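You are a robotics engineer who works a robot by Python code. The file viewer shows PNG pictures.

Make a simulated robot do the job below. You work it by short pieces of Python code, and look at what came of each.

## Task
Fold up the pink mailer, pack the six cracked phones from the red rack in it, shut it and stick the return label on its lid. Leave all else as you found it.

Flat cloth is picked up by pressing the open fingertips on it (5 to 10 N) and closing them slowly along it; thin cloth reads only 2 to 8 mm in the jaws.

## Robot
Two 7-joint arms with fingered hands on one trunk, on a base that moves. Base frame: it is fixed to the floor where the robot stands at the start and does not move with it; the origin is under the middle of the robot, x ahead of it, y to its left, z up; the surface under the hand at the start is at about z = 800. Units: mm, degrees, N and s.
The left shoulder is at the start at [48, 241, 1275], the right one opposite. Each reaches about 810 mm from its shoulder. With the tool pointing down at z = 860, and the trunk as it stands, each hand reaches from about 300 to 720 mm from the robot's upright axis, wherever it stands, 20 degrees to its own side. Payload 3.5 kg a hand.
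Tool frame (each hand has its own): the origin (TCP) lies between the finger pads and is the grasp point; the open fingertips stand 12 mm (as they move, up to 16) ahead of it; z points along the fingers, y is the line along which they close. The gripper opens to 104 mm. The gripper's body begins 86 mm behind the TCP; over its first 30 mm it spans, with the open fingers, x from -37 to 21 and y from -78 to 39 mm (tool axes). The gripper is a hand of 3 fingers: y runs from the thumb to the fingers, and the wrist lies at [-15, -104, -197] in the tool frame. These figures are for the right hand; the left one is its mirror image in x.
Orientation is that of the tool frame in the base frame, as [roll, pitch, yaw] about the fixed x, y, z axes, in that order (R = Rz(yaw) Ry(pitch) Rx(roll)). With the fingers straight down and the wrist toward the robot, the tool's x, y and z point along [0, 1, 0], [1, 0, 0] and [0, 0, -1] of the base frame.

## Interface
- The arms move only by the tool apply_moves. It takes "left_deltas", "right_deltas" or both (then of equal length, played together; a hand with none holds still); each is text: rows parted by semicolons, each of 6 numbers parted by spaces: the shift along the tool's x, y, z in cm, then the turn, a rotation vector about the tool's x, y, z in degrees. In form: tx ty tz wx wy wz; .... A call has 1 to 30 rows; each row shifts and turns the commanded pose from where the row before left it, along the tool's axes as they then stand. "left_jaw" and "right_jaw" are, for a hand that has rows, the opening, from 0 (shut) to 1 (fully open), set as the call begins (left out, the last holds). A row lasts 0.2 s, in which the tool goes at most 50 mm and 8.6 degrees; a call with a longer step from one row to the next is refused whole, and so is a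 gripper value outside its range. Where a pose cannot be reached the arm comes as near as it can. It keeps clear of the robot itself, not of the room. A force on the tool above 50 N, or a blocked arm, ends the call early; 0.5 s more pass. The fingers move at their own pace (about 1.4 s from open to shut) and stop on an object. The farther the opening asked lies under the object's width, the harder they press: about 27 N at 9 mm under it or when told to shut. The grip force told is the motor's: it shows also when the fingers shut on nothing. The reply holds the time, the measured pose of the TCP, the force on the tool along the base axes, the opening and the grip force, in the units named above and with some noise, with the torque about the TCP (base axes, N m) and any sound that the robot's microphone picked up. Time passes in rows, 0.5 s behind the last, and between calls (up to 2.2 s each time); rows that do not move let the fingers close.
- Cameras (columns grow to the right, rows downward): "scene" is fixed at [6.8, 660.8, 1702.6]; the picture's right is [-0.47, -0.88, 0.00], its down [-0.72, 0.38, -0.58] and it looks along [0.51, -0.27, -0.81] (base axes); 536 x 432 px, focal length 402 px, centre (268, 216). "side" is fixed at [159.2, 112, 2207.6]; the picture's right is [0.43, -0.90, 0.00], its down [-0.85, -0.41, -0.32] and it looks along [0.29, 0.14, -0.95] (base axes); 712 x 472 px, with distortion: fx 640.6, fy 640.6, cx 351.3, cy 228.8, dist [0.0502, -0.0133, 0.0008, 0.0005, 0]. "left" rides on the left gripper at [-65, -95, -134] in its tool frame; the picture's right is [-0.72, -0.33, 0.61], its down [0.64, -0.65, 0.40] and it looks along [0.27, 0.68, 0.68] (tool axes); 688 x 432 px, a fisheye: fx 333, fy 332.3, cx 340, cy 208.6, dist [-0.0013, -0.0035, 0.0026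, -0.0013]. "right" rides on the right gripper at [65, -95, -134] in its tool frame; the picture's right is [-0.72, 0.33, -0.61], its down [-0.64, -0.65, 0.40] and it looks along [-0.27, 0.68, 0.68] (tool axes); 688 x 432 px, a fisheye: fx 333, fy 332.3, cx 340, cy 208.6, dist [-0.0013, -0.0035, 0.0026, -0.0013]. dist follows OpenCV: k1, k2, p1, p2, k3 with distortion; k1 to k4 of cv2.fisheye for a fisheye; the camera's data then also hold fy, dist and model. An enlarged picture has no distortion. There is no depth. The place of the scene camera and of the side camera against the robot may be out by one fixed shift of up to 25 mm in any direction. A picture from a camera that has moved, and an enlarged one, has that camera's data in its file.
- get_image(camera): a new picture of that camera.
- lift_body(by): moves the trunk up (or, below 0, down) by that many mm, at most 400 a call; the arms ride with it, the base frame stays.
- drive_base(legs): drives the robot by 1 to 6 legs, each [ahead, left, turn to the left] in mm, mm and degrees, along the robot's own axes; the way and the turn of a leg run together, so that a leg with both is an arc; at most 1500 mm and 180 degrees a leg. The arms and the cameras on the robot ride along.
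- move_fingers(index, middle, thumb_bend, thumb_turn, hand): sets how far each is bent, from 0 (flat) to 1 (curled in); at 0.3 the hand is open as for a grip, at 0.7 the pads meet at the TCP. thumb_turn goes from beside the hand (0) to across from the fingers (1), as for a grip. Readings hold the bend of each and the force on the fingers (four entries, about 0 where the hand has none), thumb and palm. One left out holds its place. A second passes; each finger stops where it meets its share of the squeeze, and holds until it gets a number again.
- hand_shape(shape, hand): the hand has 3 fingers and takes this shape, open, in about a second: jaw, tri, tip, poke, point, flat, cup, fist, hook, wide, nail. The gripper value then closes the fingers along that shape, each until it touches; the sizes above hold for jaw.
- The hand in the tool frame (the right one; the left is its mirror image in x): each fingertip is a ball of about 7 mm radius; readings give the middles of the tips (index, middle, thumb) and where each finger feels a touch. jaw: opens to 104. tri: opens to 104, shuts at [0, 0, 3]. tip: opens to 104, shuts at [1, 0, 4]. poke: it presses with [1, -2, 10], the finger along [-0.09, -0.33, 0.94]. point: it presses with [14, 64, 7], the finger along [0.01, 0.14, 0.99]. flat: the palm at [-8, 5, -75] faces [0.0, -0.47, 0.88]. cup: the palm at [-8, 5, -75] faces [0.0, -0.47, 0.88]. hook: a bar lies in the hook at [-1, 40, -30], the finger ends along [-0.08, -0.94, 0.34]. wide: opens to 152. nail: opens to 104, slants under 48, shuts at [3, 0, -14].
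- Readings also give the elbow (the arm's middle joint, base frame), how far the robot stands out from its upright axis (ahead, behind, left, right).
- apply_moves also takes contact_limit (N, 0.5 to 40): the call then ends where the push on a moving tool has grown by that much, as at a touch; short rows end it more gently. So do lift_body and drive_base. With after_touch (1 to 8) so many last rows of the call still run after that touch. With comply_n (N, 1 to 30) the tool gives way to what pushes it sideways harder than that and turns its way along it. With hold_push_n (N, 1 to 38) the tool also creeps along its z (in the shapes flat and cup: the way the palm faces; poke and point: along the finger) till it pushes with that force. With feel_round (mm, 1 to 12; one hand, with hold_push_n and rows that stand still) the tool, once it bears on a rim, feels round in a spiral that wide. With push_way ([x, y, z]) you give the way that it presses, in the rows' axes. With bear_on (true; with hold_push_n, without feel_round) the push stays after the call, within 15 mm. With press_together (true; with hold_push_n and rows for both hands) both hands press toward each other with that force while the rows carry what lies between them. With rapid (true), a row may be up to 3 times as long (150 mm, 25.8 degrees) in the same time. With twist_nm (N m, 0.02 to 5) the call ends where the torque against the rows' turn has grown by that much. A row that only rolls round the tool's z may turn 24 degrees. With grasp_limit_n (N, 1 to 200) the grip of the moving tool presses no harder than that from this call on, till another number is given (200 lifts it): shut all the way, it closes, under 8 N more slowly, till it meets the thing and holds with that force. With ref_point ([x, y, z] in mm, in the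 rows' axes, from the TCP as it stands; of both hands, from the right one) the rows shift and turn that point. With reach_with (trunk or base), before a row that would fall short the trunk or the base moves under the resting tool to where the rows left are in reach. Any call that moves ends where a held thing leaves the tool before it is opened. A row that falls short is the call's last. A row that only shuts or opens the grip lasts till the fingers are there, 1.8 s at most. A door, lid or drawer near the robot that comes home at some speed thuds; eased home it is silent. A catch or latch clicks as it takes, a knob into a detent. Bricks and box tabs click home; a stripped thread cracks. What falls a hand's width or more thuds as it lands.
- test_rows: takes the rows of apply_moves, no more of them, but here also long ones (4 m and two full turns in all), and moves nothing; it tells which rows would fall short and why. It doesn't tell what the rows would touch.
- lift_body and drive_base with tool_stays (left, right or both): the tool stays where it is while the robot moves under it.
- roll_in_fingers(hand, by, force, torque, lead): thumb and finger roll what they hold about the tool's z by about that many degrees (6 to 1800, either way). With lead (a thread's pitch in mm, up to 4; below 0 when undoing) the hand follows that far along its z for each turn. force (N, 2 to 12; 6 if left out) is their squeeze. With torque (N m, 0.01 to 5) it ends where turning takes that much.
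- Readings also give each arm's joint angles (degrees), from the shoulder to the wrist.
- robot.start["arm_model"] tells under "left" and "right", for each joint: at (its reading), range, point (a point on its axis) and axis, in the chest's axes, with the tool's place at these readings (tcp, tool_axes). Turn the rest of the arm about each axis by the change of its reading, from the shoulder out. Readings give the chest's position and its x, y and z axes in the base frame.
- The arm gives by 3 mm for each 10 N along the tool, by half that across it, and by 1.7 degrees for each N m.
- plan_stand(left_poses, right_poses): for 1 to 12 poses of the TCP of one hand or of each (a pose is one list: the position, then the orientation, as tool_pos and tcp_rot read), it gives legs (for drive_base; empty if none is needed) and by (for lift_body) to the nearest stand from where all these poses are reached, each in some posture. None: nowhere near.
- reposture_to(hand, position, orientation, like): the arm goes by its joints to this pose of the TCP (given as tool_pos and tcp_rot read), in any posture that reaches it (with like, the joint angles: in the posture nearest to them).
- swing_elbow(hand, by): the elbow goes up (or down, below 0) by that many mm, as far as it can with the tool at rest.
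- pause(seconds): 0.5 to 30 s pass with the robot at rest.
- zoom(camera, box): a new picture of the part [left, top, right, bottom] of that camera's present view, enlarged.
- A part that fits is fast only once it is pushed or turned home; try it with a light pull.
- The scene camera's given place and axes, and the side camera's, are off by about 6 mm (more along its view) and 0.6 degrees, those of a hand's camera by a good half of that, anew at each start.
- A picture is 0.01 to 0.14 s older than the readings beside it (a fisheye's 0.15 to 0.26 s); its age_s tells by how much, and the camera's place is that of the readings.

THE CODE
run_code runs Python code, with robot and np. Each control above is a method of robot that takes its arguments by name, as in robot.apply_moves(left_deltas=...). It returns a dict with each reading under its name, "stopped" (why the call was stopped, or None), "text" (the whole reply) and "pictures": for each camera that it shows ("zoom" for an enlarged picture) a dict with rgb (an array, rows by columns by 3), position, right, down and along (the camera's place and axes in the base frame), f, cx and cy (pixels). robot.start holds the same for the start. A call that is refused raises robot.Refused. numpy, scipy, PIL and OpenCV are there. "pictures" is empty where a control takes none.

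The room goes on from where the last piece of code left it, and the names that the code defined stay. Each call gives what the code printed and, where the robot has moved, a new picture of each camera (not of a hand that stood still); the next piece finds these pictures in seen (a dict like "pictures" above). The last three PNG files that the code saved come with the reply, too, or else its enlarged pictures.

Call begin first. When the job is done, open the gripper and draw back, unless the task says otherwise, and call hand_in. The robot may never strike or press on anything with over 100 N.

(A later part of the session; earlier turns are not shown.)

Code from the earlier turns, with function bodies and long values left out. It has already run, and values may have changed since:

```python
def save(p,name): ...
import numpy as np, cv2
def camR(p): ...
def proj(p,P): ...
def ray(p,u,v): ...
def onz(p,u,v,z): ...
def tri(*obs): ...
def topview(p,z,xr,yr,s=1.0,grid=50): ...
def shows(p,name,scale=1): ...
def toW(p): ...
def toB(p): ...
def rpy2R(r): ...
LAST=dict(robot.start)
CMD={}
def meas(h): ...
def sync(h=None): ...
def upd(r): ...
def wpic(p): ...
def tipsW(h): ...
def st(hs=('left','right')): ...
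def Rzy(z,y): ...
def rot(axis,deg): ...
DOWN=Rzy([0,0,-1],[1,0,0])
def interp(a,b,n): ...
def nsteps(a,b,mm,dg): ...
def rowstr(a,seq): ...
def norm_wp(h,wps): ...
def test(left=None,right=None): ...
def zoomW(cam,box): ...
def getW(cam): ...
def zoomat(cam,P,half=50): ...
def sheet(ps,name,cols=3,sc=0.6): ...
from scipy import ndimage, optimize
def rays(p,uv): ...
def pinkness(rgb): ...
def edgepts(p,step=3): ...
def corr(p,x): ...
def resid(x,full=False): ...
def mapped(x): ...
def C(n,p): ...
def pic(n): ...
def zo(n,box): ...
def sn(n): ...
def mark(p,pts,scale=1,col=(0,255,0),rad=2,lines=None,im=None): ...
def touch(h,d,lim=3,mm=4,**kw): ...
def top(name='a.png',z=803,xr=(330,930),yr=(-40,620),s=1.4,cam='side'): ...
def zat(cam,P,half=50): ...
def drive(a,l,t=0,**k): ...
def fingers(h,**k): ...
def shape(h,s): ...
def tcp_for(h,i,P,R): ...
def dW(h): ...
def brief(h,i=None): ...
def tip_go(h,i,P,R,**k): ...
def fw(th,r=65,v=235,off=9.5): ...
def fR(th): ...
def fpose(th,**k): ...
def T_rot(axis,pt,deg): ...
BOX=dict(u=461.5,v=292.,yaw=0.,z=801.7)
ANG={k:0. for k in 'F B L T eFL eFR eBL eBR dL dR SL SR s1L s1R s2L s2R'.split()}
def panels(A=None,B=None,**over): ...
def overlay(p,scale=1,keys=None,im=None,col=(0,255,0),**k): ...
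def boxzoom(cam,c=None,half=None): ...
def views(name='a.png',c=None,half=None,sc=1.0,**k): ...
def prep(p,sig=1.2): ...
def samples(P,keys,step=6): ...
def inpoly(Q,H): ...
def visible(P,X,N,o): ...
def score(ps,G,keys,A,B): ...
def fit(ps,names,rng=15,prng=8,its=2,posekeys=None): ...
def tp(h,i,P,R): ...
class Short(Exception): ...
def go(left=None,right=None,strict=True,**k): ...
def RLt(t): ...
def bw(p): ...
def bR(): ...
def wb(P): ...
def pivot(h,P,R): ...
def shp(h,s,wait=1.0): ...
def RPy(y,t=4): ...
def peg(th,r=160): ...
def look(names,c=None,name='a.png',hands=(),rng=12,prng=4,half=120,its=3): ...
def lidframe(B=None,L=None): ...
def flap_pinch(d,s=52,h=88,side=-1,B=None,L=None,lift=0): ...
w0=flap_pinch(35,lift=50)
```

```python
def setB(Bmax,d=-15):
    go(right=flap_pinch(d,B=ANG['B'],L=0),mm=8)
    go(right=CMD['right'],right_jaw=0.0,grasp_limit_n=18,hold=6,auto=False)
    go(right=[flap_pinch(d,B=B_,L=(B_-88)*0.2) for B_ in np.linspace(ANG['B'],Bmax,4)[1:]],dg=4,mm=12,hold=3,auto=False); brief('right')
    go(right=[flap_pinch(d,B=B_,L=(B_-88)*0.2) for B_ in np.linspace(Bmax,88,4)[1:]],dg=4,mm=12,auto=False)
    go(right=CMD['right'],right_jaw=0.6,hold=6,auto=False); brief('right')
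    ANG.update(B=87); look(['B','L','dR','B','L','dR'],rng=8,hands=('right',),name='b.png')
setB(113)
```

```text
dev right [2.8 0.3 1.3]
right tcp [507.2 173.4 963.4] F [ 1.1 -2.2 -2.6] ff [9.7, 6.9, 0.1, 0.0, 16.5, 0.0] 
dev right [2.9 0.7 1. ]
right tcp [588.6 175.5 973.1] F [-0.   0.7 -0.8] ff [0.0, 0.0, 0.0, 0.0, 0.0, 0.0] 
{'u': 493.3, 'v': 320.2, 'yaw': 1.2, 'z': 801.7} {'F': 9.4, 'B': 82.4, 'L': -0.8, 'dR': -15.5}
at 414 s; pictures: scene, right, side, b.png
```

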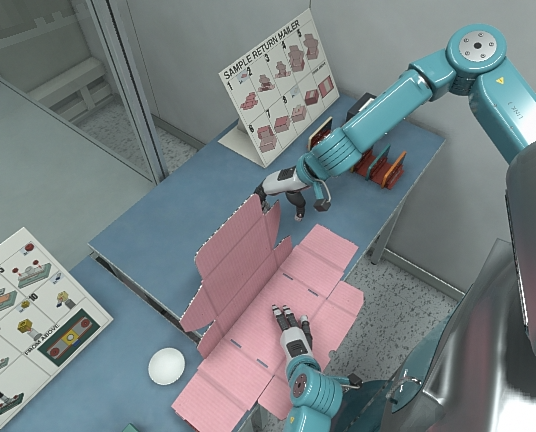

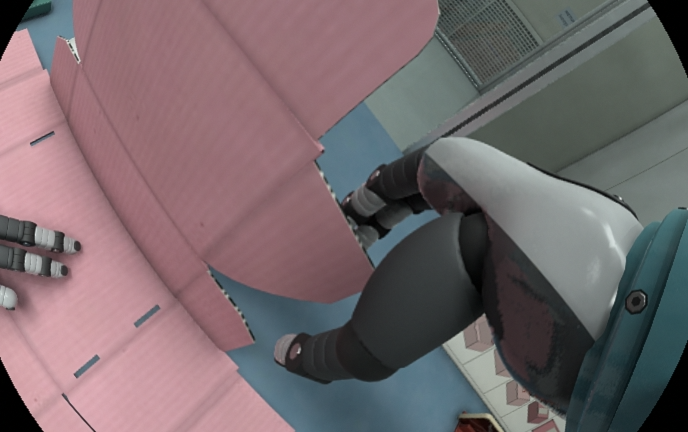

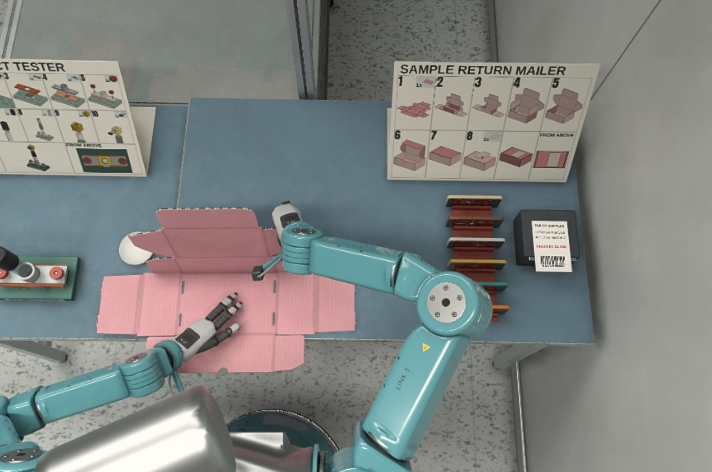

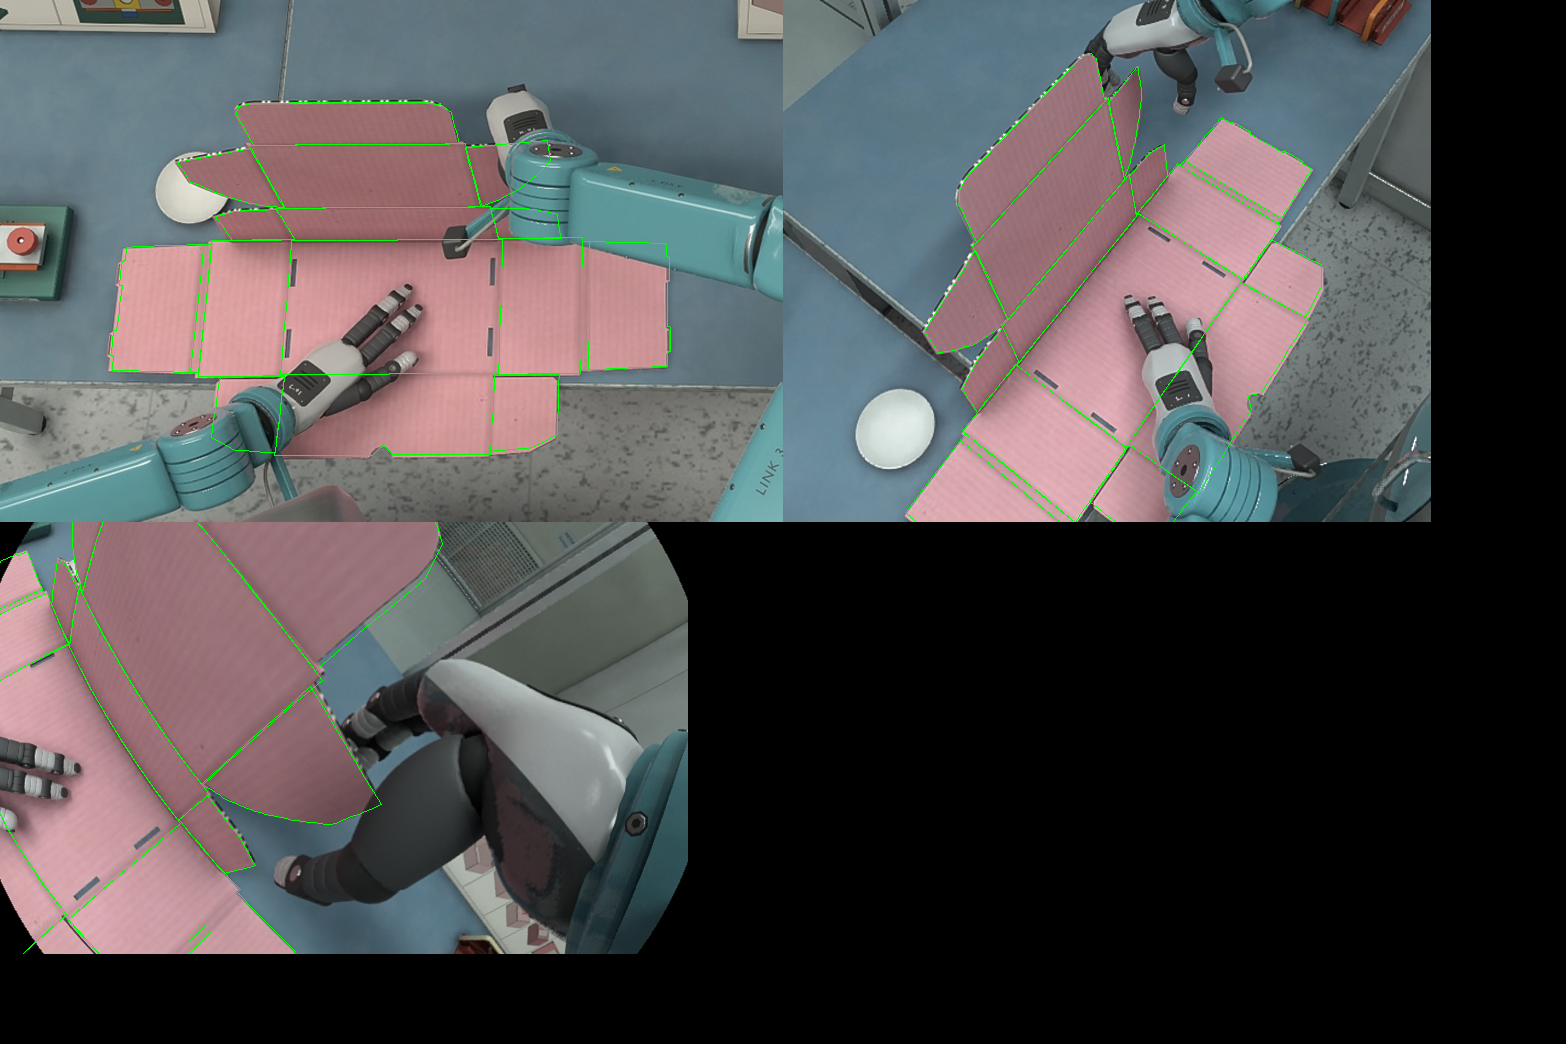

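```python
setB(121)
```

```text
>> right hand out of reach, approached as far as the arm can: row 10 (row 10: joint 4 at its end (1 is at the shoulder); short by 6.0 mm and 2.0 degrees) | 
dev right [24.7 -0.2 11.3]
Traceback (most recent call last):
  File "code68", line 1, in <module>
    setB(121)
    ~~~~^^^^^
  File "code67", line 5, in setB
    go(right=[flap_pinch(d,B=B_,L=(B_-88)*0.2) for B_ in np.linspace(ANG['B'],Bmax,4)[1:]],dg=4,mm=12,hold=3,auto=False); brief('right')
    ~~^^^^^^^^^^^^^^^^^^^^^^^^^^^^^^^^^^^^^^^^^^^^^^^^^^^^^^^^^^^^^^^^^^^^^^^^^^^^^^^^^^^^^^^^^^^^^^^^^^^^^^^^^^^^^^^^^^
  File "code47", line 8, in go
    if strict: raise Short(r['text'][-400:])
               ^^^^^^^^^^^^^^^^^^^^^^^^^^^^^
Short:  joint 4 at its end (1 is at the shoulder); short by 6.0 mm and 2.0 degrees)
right joints allow a turn about the tool's z of: [30.0, -70.0]
trunk travel left (down, up): [-289.0, 465.0]
robot x, y, heading: [-59.2, 284.7, 24.4]
stands out: [469.0, 240.0, 490.0, 470.0]
chest position: [-15.5, 306.3, 1195.7]
chest axes: [[0.8991, 0.4164, -0.1354], [-0.4202, 0.9074, 0.0001], [0.1229, 0.0568, 0.9908]]
at 421 s; pictures: scene, right, side
```

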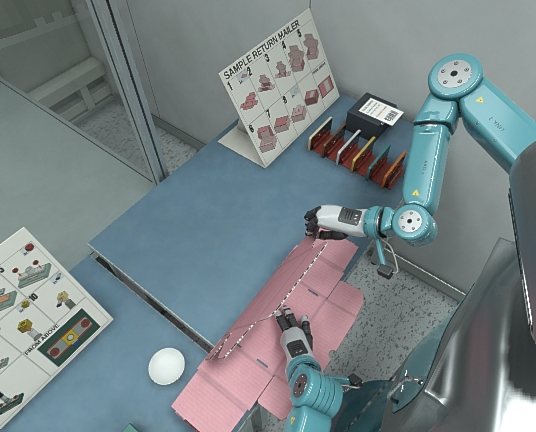

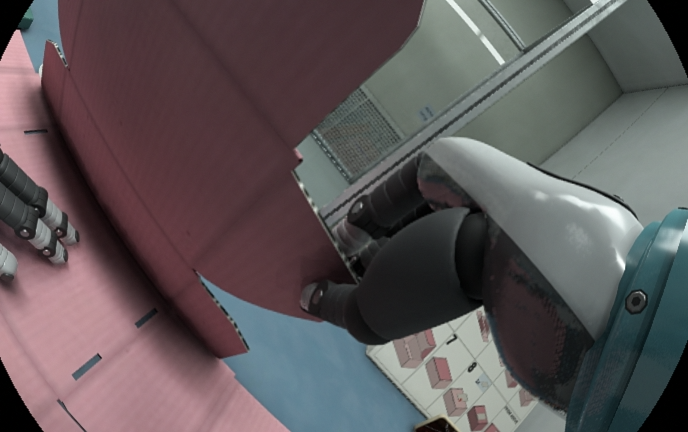

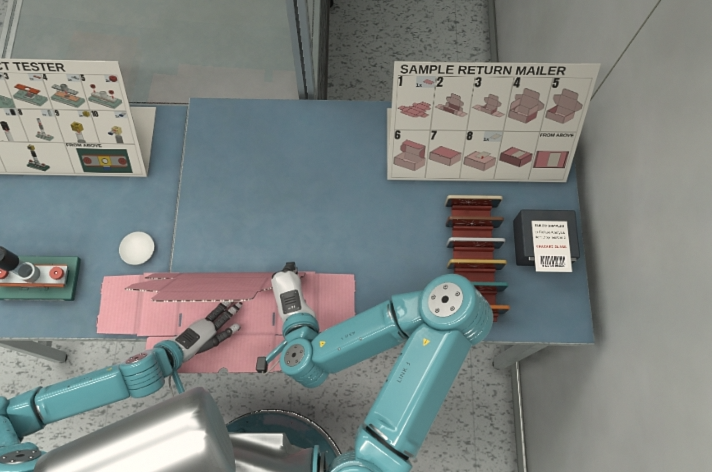

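```python
drive(-70,0,tool_stays='both'); sync(); brief('left',1)
d=-15
go(right=flap_pinch(d,B=121,L=6.5),dg=3,mm=8,hold=3,auto=False); brief('right')
go(right=[flap_pinch(d,B=B_,L=(B_-88)*0.2) for B_ in (110,99,88)],dg=4,mm=12,auto=False)
go(right=CMD['right'],right_jaw=0.6,hold=6,auto=False); brief('right')
ANG.update(B=87); look(['B','L','dR','u','v','yaw','B','L','dR'],rng=8,hands=('right',),name='b.png');
```

```text
base [ -2.3 283.6] 0.1 None
left tip [508.9 306.6 807.8] F [-1.1 -0.6 13.9] ff [0.1, 14.1, 0.1, 0.0, 0.0, 0.0] 
right tcp [482.4 172.1 951.9] F [ 2.4  2.3 -1.6] ff [11.0, 6.4, 0.1, 0.0, 16.6, 0.1] 
right tcp [585.2 174.8 972.2] F [ 0.1  0.7 -0.3] ff [0.1, 0.1, 0.1, 0.0, 0.1, 0.0] 
{'u': 495.7, 'v': 318.2, 'yaw': 1.1, 'z': 801.7} {'F': 9.4, 'B': 89.9, 'L': -2.1, 'dR': -16.1}
at 431 s; pictures: scene, right, side, b.png
```

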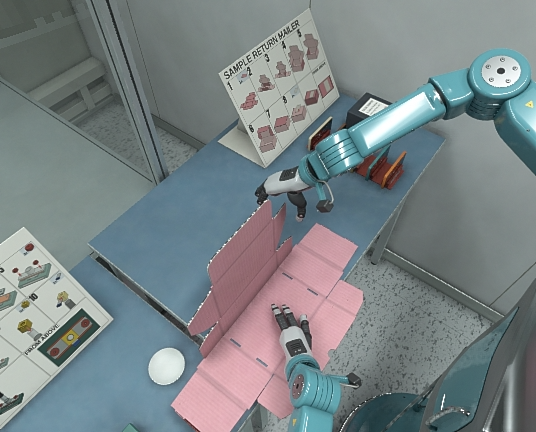

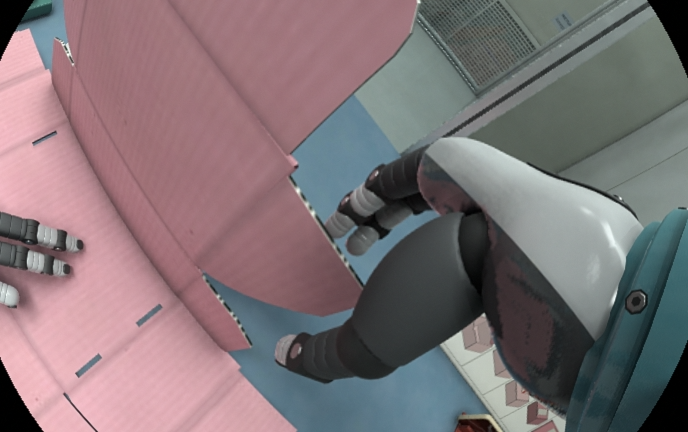

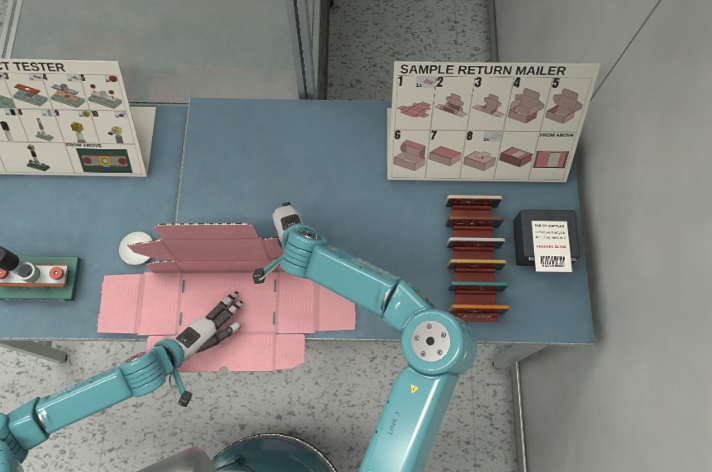

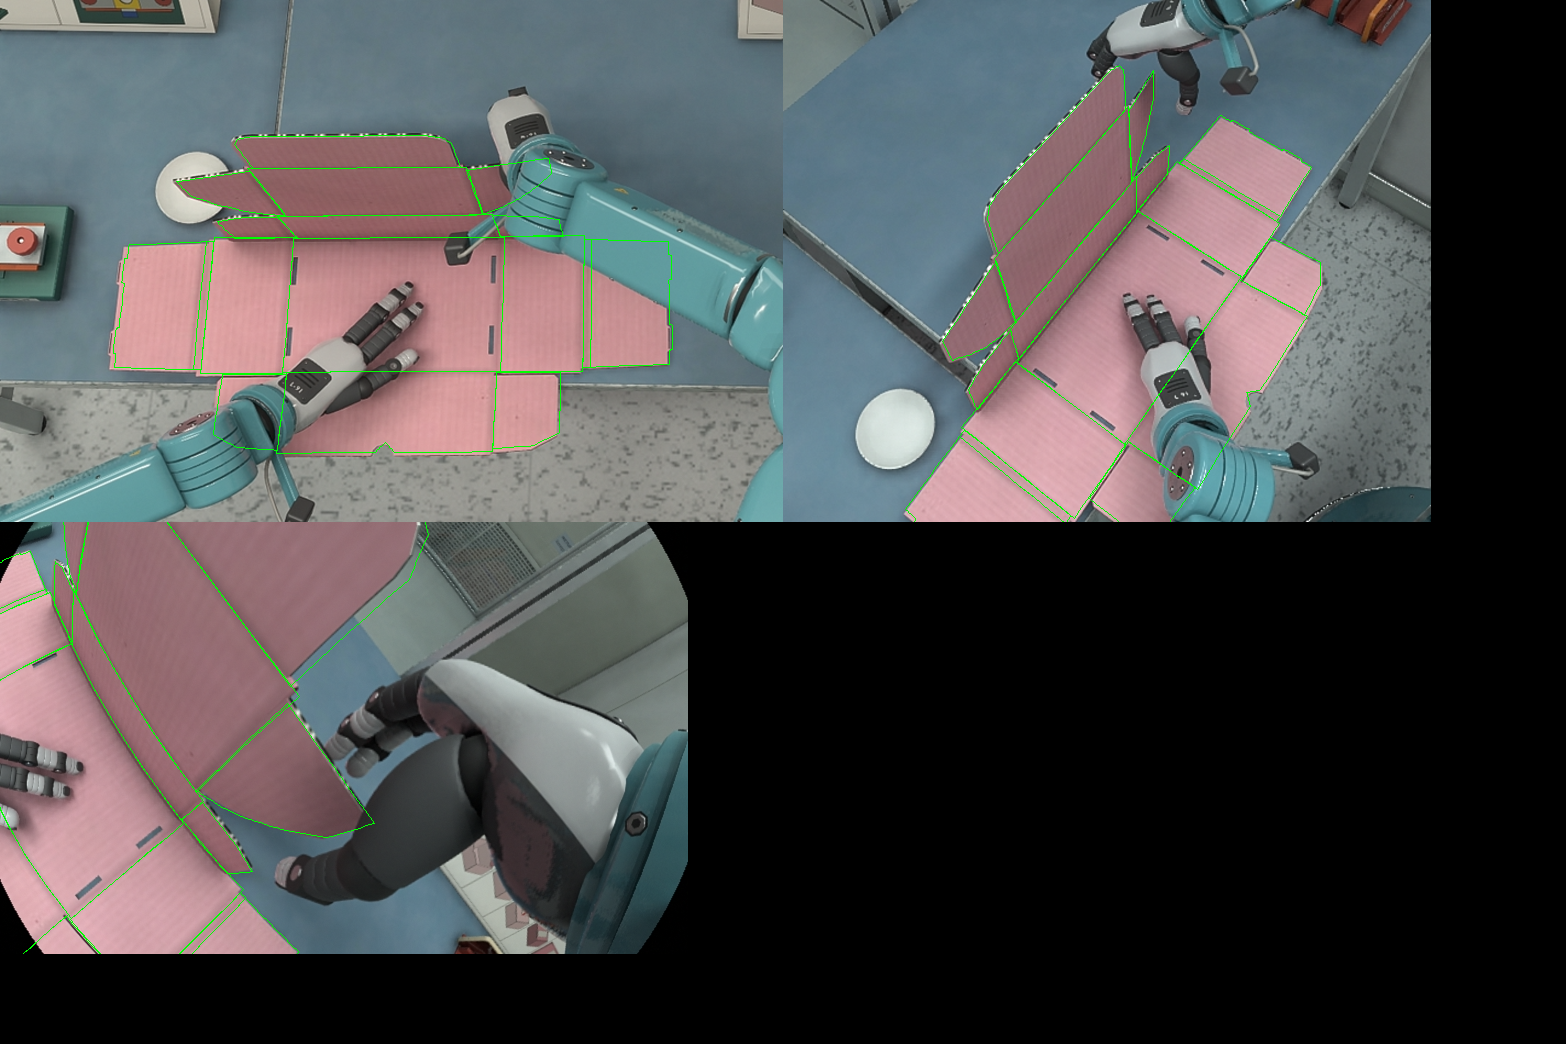

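```python
p,R=meas('right'); go(right=[(p+[10,-40,40],R),(p+[0,-130,20],rot('z',50)@DOWN)])
def flatout(h):
    shp(h,'flat',0.5); fingers(h,thumb_bend=0.0,thumb_turn=0.0); upd(robot.pause(seconds=1.5)); print(LAST[h+'_fingertips'])
flatout('right')
RE=rot('z',84)@DOWN
wps=[tp('right',0,bw([88,-200,900]),RE),tp('right',0,bw([88,-195,838]),RE),tp('right',0,bw([88,-150,838]),RE)]
test(right=wps+[tp('right',0,bw([14,-107,838]),RE)])
go(right=wps[:2]); go(right=wps[2],mm=8)
for q in ([45,-148],[22,-135],[14,-120],[14,-106.5]):
    tip_go('right',0,bw(q+[838]),RE,mm=6,hold=1); print(wb(tipsW('right')[0]),wb(tipsW('right')[1]),LAST['right_finger forces'])
upd(robot.pause(seconds=1))
tip_go('right',0,bw([14,-190,850]),RE,mm=8)
ANG['eBR']=82; look(['eBR','B','L','eBR'],rng=15,hands=('right',));
```

```text
right flat [0.0, 0.0, 0.32, 0.01] [[10.9, 96.0, -24.2], [-11.2, 106.1, -18.5], [40.6, 55.3, -47.4]]
right [0.0, 0.0, 0.33, 0.06] [[10.9, 96.0, -24.2], [-10.7, 106.4, -19.2], [97.1, 7.2, -64.2]]
[[10.9, 96.0, -24.2], [-10.7, 106.4, -19.2], [107.2, -47.1, -90.1]]
every row is in reach
right fingertips at the last pose, as now bent (base frame): [[377.0, 406.0, 838.0], [394.0, 422.0, 834.0], [332.0, 239.0, 905.0]]
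dev right [ 1.7 -1.1  2.5]
dev right [-2.2  2.5 -1.4]
[  51.8 -148.4  838.3] [  70.5 -140.7  833.4] [3.3, 0.0, 0.0, 0.0, 0.1, 0.1]
[  19.8 -136.9  839.6] [  42.1 -128.2  834. ] [1.1, 0.0, 0.1, 0.0, 0.0, 0.1]
[  12.4 -118.6  838.1] [  36.8 -111.4  831.8] [0.0, 1.7, 0.1, 0.0, 0.0, 0.0]
[  13.3 -105.3  837.4] [ 37.2 -99.2 830.8] [0.0, 1.9, 0.0, 0.0, 0.0, 0.0]
{'u': 495.7, 'v': 318.2, 'yaw': 1.1, 'z': 801.7} {'F': 9.4, 'B': 87.9, 'L': -2.1, 'eBR': 93.8, 'dR': -16.1}
at 451 s; pictures: scene, right, side, a.png
```

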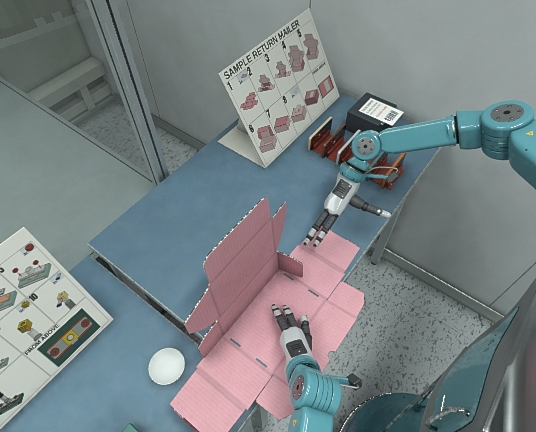

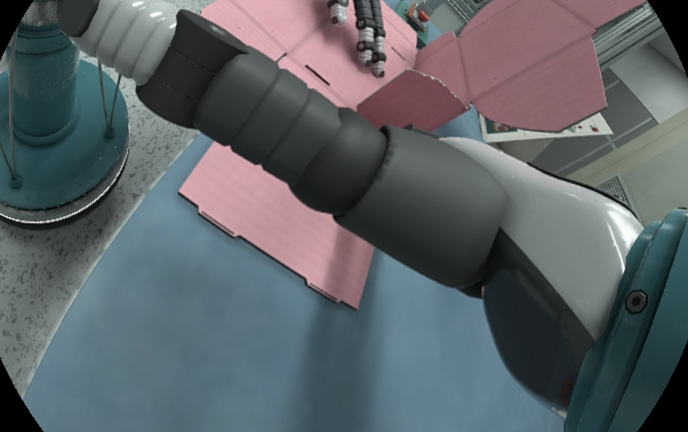

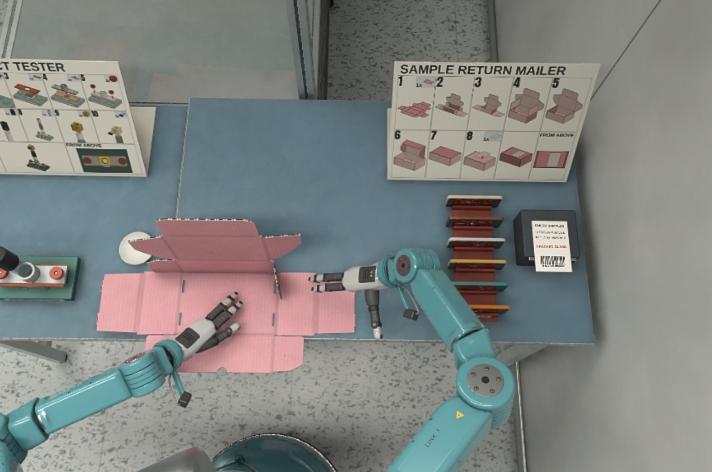

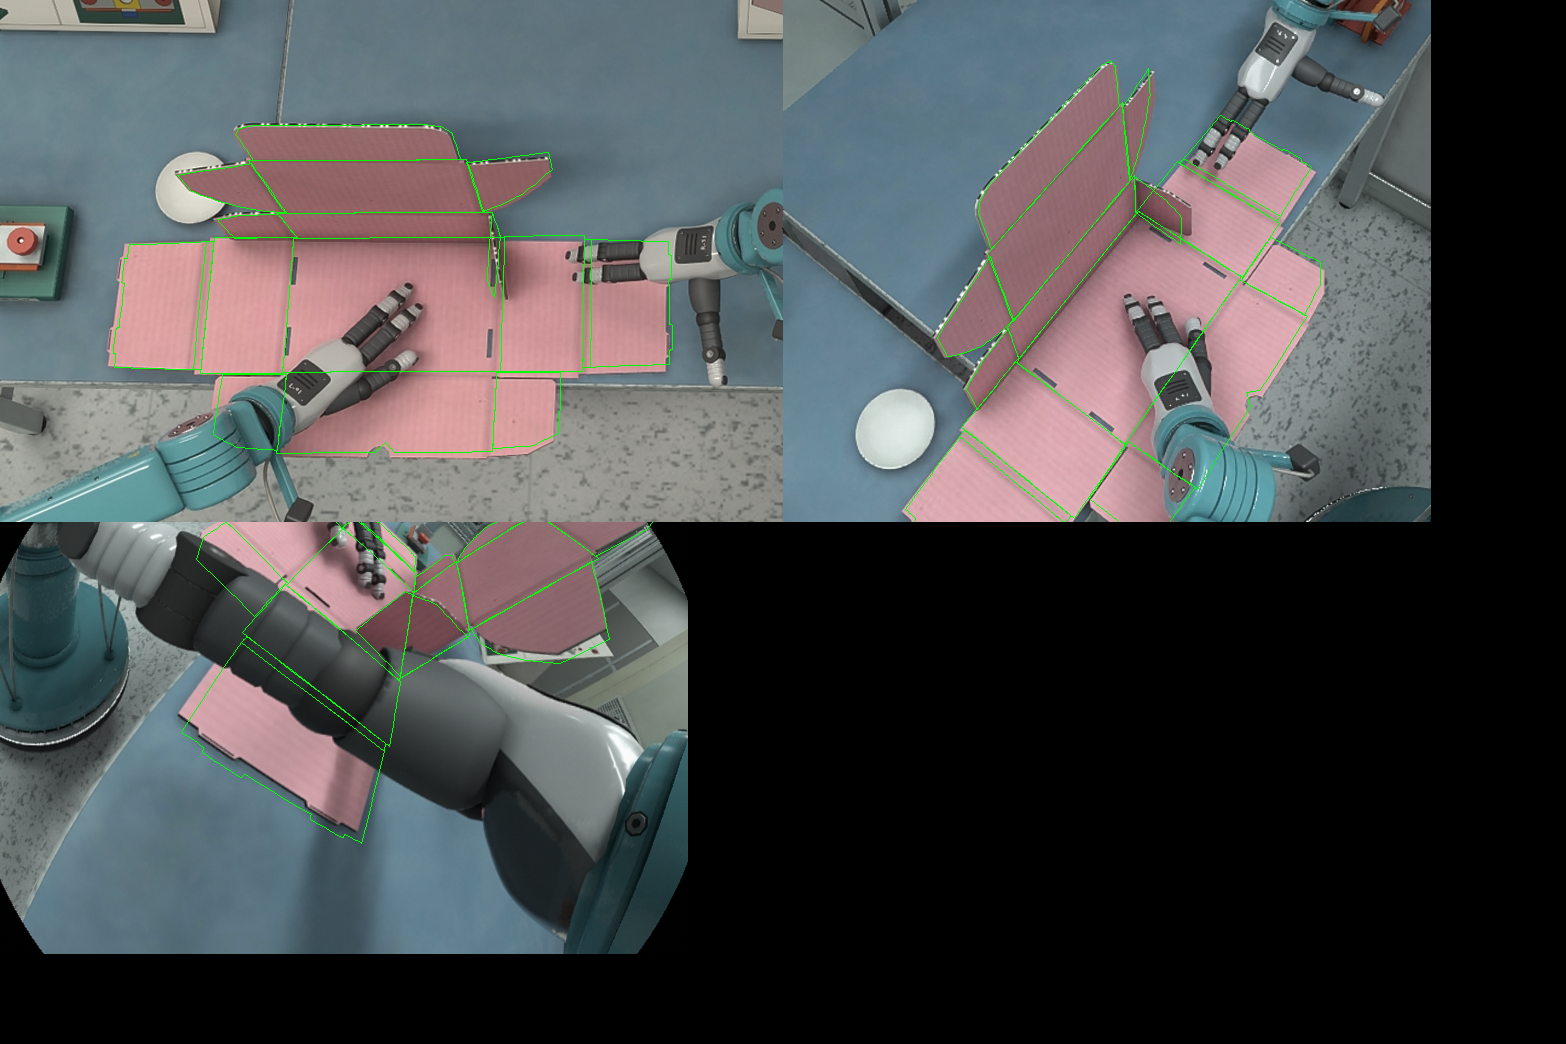

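```python
ANG['eBR']=83; look(['yaw','u','v','yaw','u','v','B','L','eBR'],rng=8,prng=6,hands=('right',));
```

```text
{'u': 493.8, 'v': 324.4, 'yaw': 0.1, 'z': 801.7} {'F': 9.4, 'B': 87.9, 'L': -2.1, 'eBR': 86.4, 'dR': -16.1}
at 451 s; pictures: a.png
```

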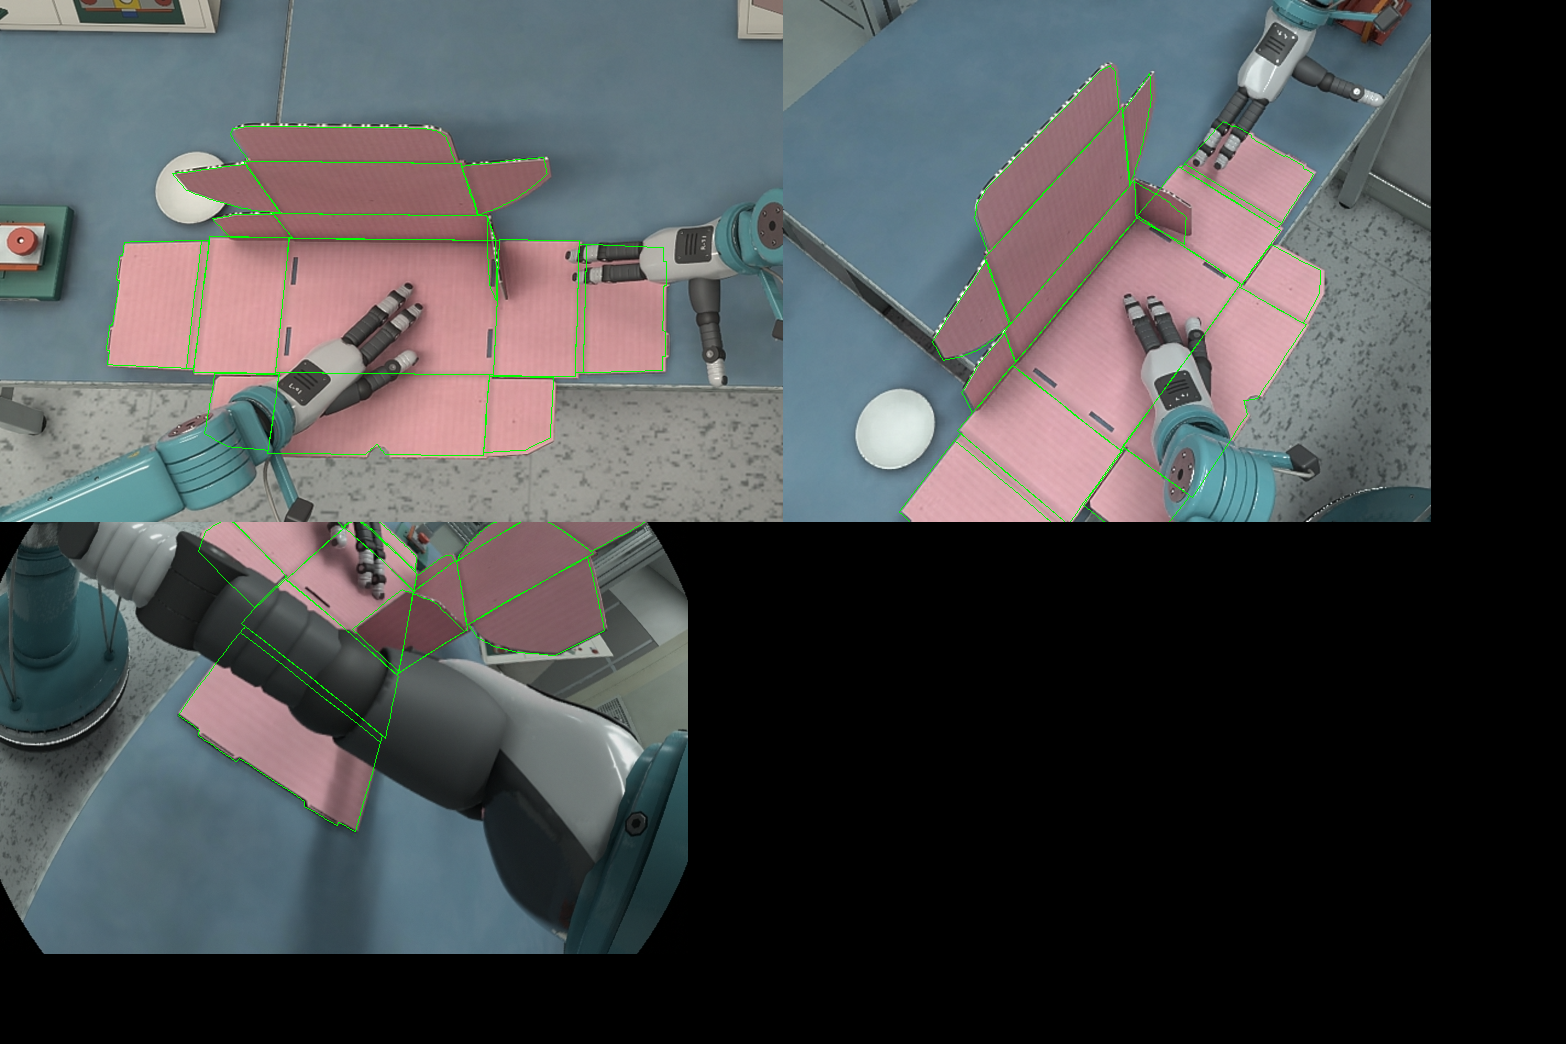

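```python
BOX['v']=323
go(right=[tp('right',0,bw([12,-135,838]),RE),tp('right',0,bw([12,-106,838]),RE)],mm=6,hold=3); print(wb(tipsW('right')[1]),LAST['right_finger forces'])
go(right=[tp('right',0,bw([12,-190,850]),RE),tp('right',0,bw([-60,-200,900]),RE)],mm=12)
z=zat('side',bw([40,-106,840]),30); z2=zat('scene',bw([40,-106,840]),30)
sheet([np.array(overlay(z,keys=['eBR'],eBR=85)),np.array(overlay(z2,1.1,keys=['eBR'],eBR=85))],'a.png',2,1)
```

```text
[ 34.4 -98.8 833.3] [0.0, 1.4, 0.0, 0.1, 0.0, 0.0]
dev right [ 1.2  1.5 -2.6]
at 459 s; pictures: scene, right, side, a.png
```

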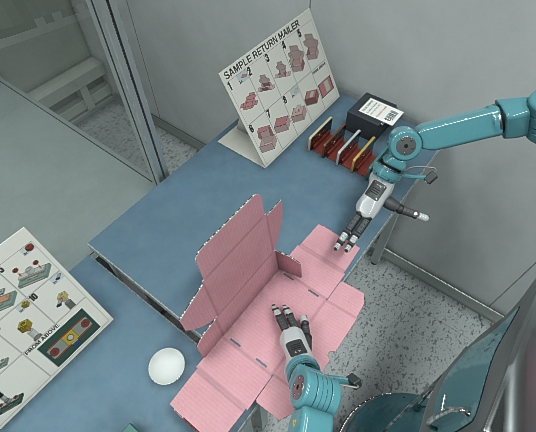

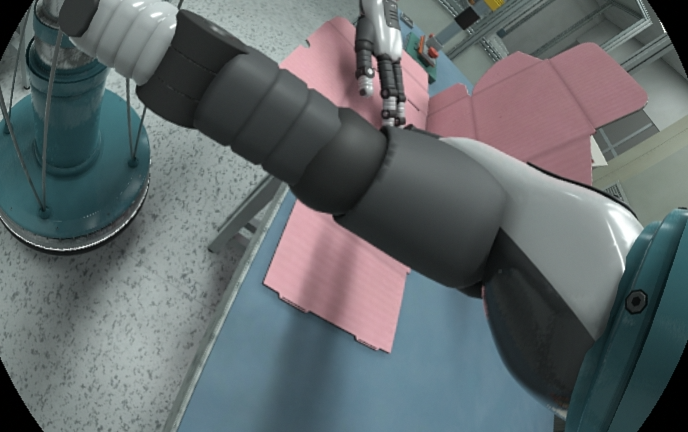

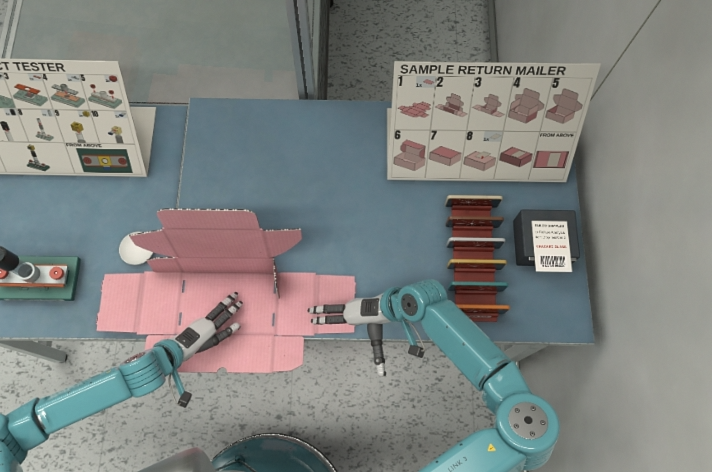

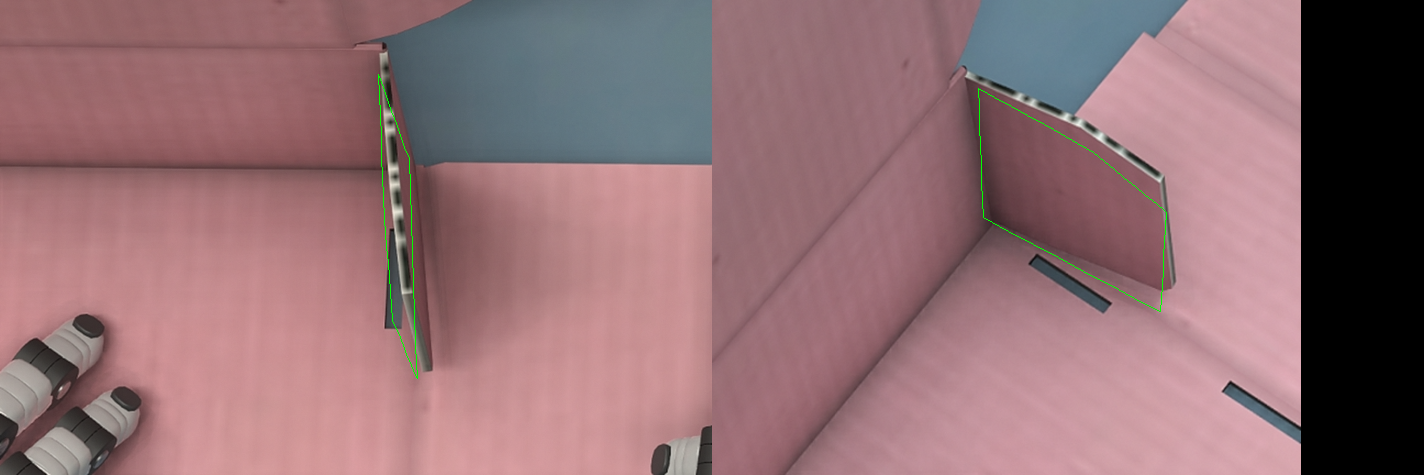

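```python
ANG.update(B=83,eBR=83); look(['B','L','B','L','u','v','yaw','B','L'],rng=6,prng=3,name=None)
upd(robot.pause(seconds=15)); look(['B','L','B','L'],rng=6,prng=3);
```

```text
{'u': 494.0, 'v': 319.0, 'yaw': 0.2, 'z': 801.7} {'F': 9.4, 'B': 84.6, 'L': -3.0, 'eBR': 83, 'dR': -16.1}
{'u': 494.0, 'v': 319.0, 'yaw': 0.2, 'z': 801.7} {'F': 9.4, 'B': 84.6, 'L': -3.0, 'eBR': 83, 'dR': -16.1}
at 474 s; pictures: scene, side, a.png
```

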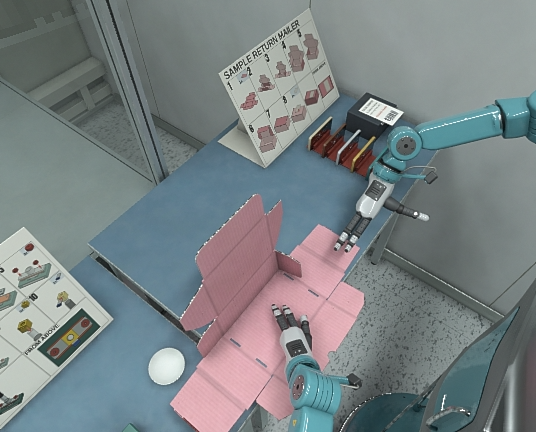

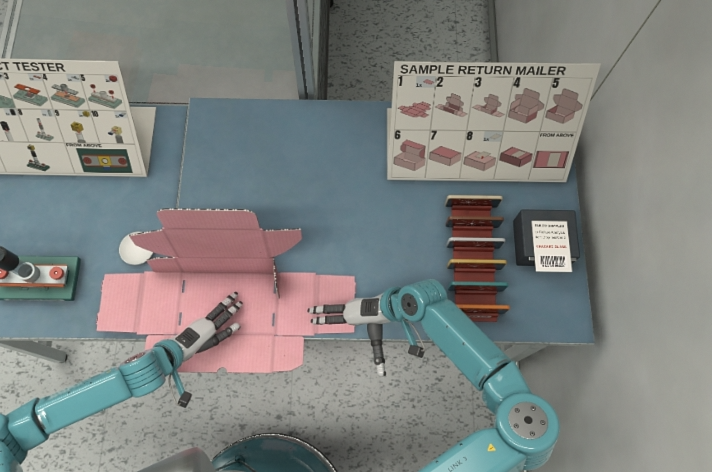

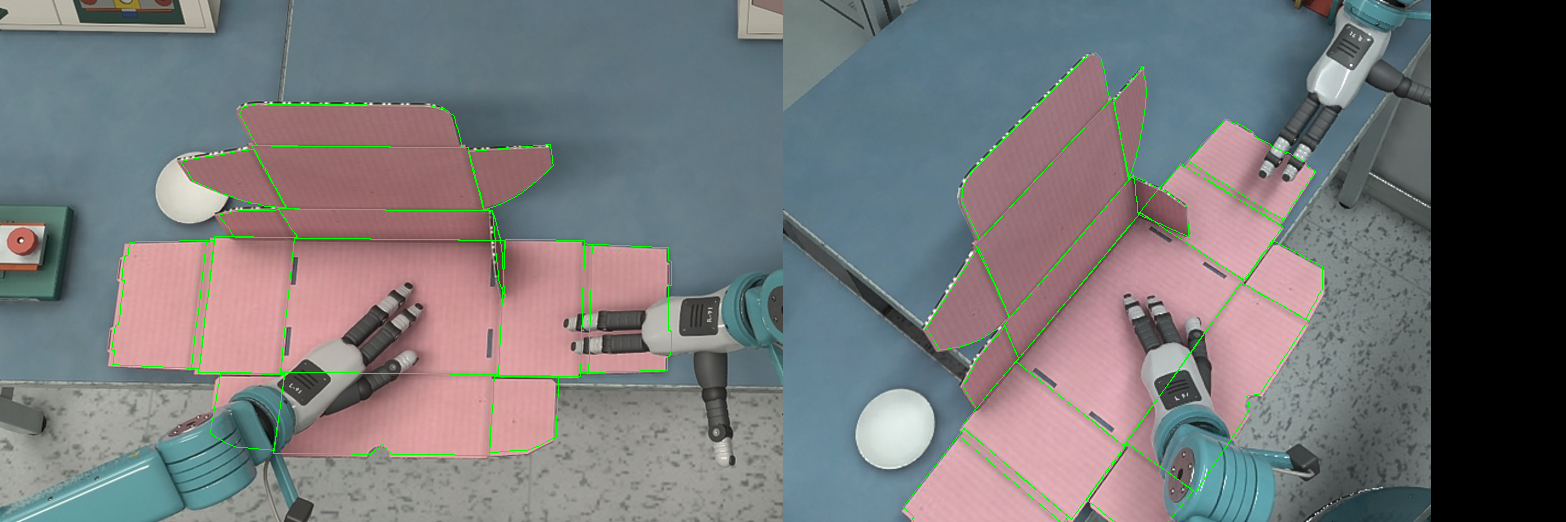

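```python
SLOT=np.array([[a,b] for a in (-36.7,36.7) for b in (-102.6,102.6)])
def slots(ps,use=None,show=None):
    src=[];dst=[];ims=[]
    for p in ps:
        for k,sl in enumerate(SLOT):
            if use is not None and k not in use: continue
            c=bw([sl[0],sl[1],802.2]); s=4
            g=np.mgrid[-26:26:1/s,-11:11:1/s]; Pq=c+np.stack([g[0].ravel(),g[1].ravel(),0*g[0].ravel()],1)@bR().T
            uv=proj(p,Pq).astype(np.float32); im=cv2.remap(np.asarray(p['rgb']).astype(np.uint8),uv[:,0].reshape(g[0].shape),uv[:,1].reshape(g[0].shape),cv2.INTER_LINEAR)
            k_=pinkness(im); m=k_<0.55*np.percentile(k_,70); lab,n=ndimage.label(m); ims.append(im)
            for i in range(1,n+1):
                q=lab==i; L_=np.ptp(g[0][q]); W_=np.ptp(g[1][q])
                if 25<L_<33 and 2.5<W_<8 and q.sum()/s/s>70:
                    src.append(sl); dst.append((c+bR()@np.array([g[0][q].mean(),g[1][q].mean(),0]))[:2])
    src=np.array(src); dst=np.array(dst)
    if len(src)<2 or np.ptp(src,axis=0).max()<1: print('slots: too few',len(src)); return False
    a=src-src.mean(0); b=dst-dst.mean(0); yaw=np.arctan2((a[:,0]*b[:,1]-a[:,1]*b[:,0]).sum(),(a*b).sum())
    R2=rot('z',np.degrees(yaw))[:2,:2]; c=dst.mean(0)-R2@src.mean(0)
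    BOX.update(u=float(c[0]),v=float(c[1]),yaw=float(np.degrees(yaw))); print('slots',len(src),{k:round(v,1) for k,v in BOX.items()},'res',np.abs(src@R2.T+c-dst).max().round(1)); return True
def pose(hands=(),use=None):
    c=[BOX['u'],BOX['v'],802]
    return slots([zat('side',c,48),zat('scene',c,56)]+[pic(h) for h in hands],use)
pose()
def lift_off(h,dz=15):
    for k in range(3):
        sync(h); r=go(**{h:(meas(h)[0]+[0,0,dz],None)},mm=6,quiet=True)
        if r['stopped'] is None: break
    sync(h)
lift_off('left',20); go(left=(meas('left')[0]+[-30,20,60],None)); shp('left','jaw',1)
drive(-85,0)
RV=rot('z',-75)@DOWN
test(left=[(bw([-30,30,900]),RV),(bw([-30,30,812]),RV),(bw([22,30,812]),RV)])
go(left=(bw([-32,30,900]),RV),left_jaw=0.05); go(left=(bw([-30,30,822]),RV),hold=1)
touch('left',[0,0,-12],2,2); go(left=CMD['left'],hold=8,hold_push_n=14,bear_on=True,auto=False); st()
```

```text
slots 7 {'u': 492.1, 'v': 321.9, 'yaw': 0.1, 'z': 801.7} res 0.7
left jaw [0.31, 0.3, 0.31, 0.97] [[-6.2, 58.2, 3.8], [10.9, 59.1, 4.4], [0.1, -60.1, 2.0]]
base [-85.9 281.6] 0.2 None
every row is in reach
left fingertips at the last pose, as now bent (base frame): [[352.0, 487.0, 809.0], [366.0, 497.0, 808.0], [281.0, 582.0, 810.0]]
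dev left [ 1.4 -1.3 -2.5]
>> stopped in row 5 (left hand): the force on the tool changed by as much as was asked
left p [461.4 350.6 816. ] z [0.01, 0.01, -1.0] y [0.26, -0.97, -0.01] F [-3.8  2.7 13.6] w 3.8 gf 0.1 ff [0.5, 0.0, 0.0, 0.0, 13.0, 0.0] jaw
   tips [[458.6, 339.1, 812.1], [473.9, 344.1, 811.4], [458.5, 361.1, 812.3]] q [61.9, 22.2, -62.7, 69.9, 78.6, -59.5, -41.8] elb [ 223.3  613.  1036.8]
right p [351.1  27.6 872.7] z [-0.01, -0.0, -1.0] y [0.1, 0.99, -0.0] F [-0.9  0.6  0. ] w 168.6 gf 0.1 ff [0.0, 0.1, 0.0, 0.1, 0.0, 0.0] fingers
   tips [[349.4, 124.3, 896.8], [371.8, 132.0, 891.4], [240.1, -8.0, 963.5]] q [89.4, 64.4, -102.6, 100.7, 117.3, -49.3, -64.1] elb [ 136.5 -217.5 1163.5]
t 486.4 stopped None
at 486 s; pictures: scene, right, left, side, 489_zoom.png, 490_zoom.png
```

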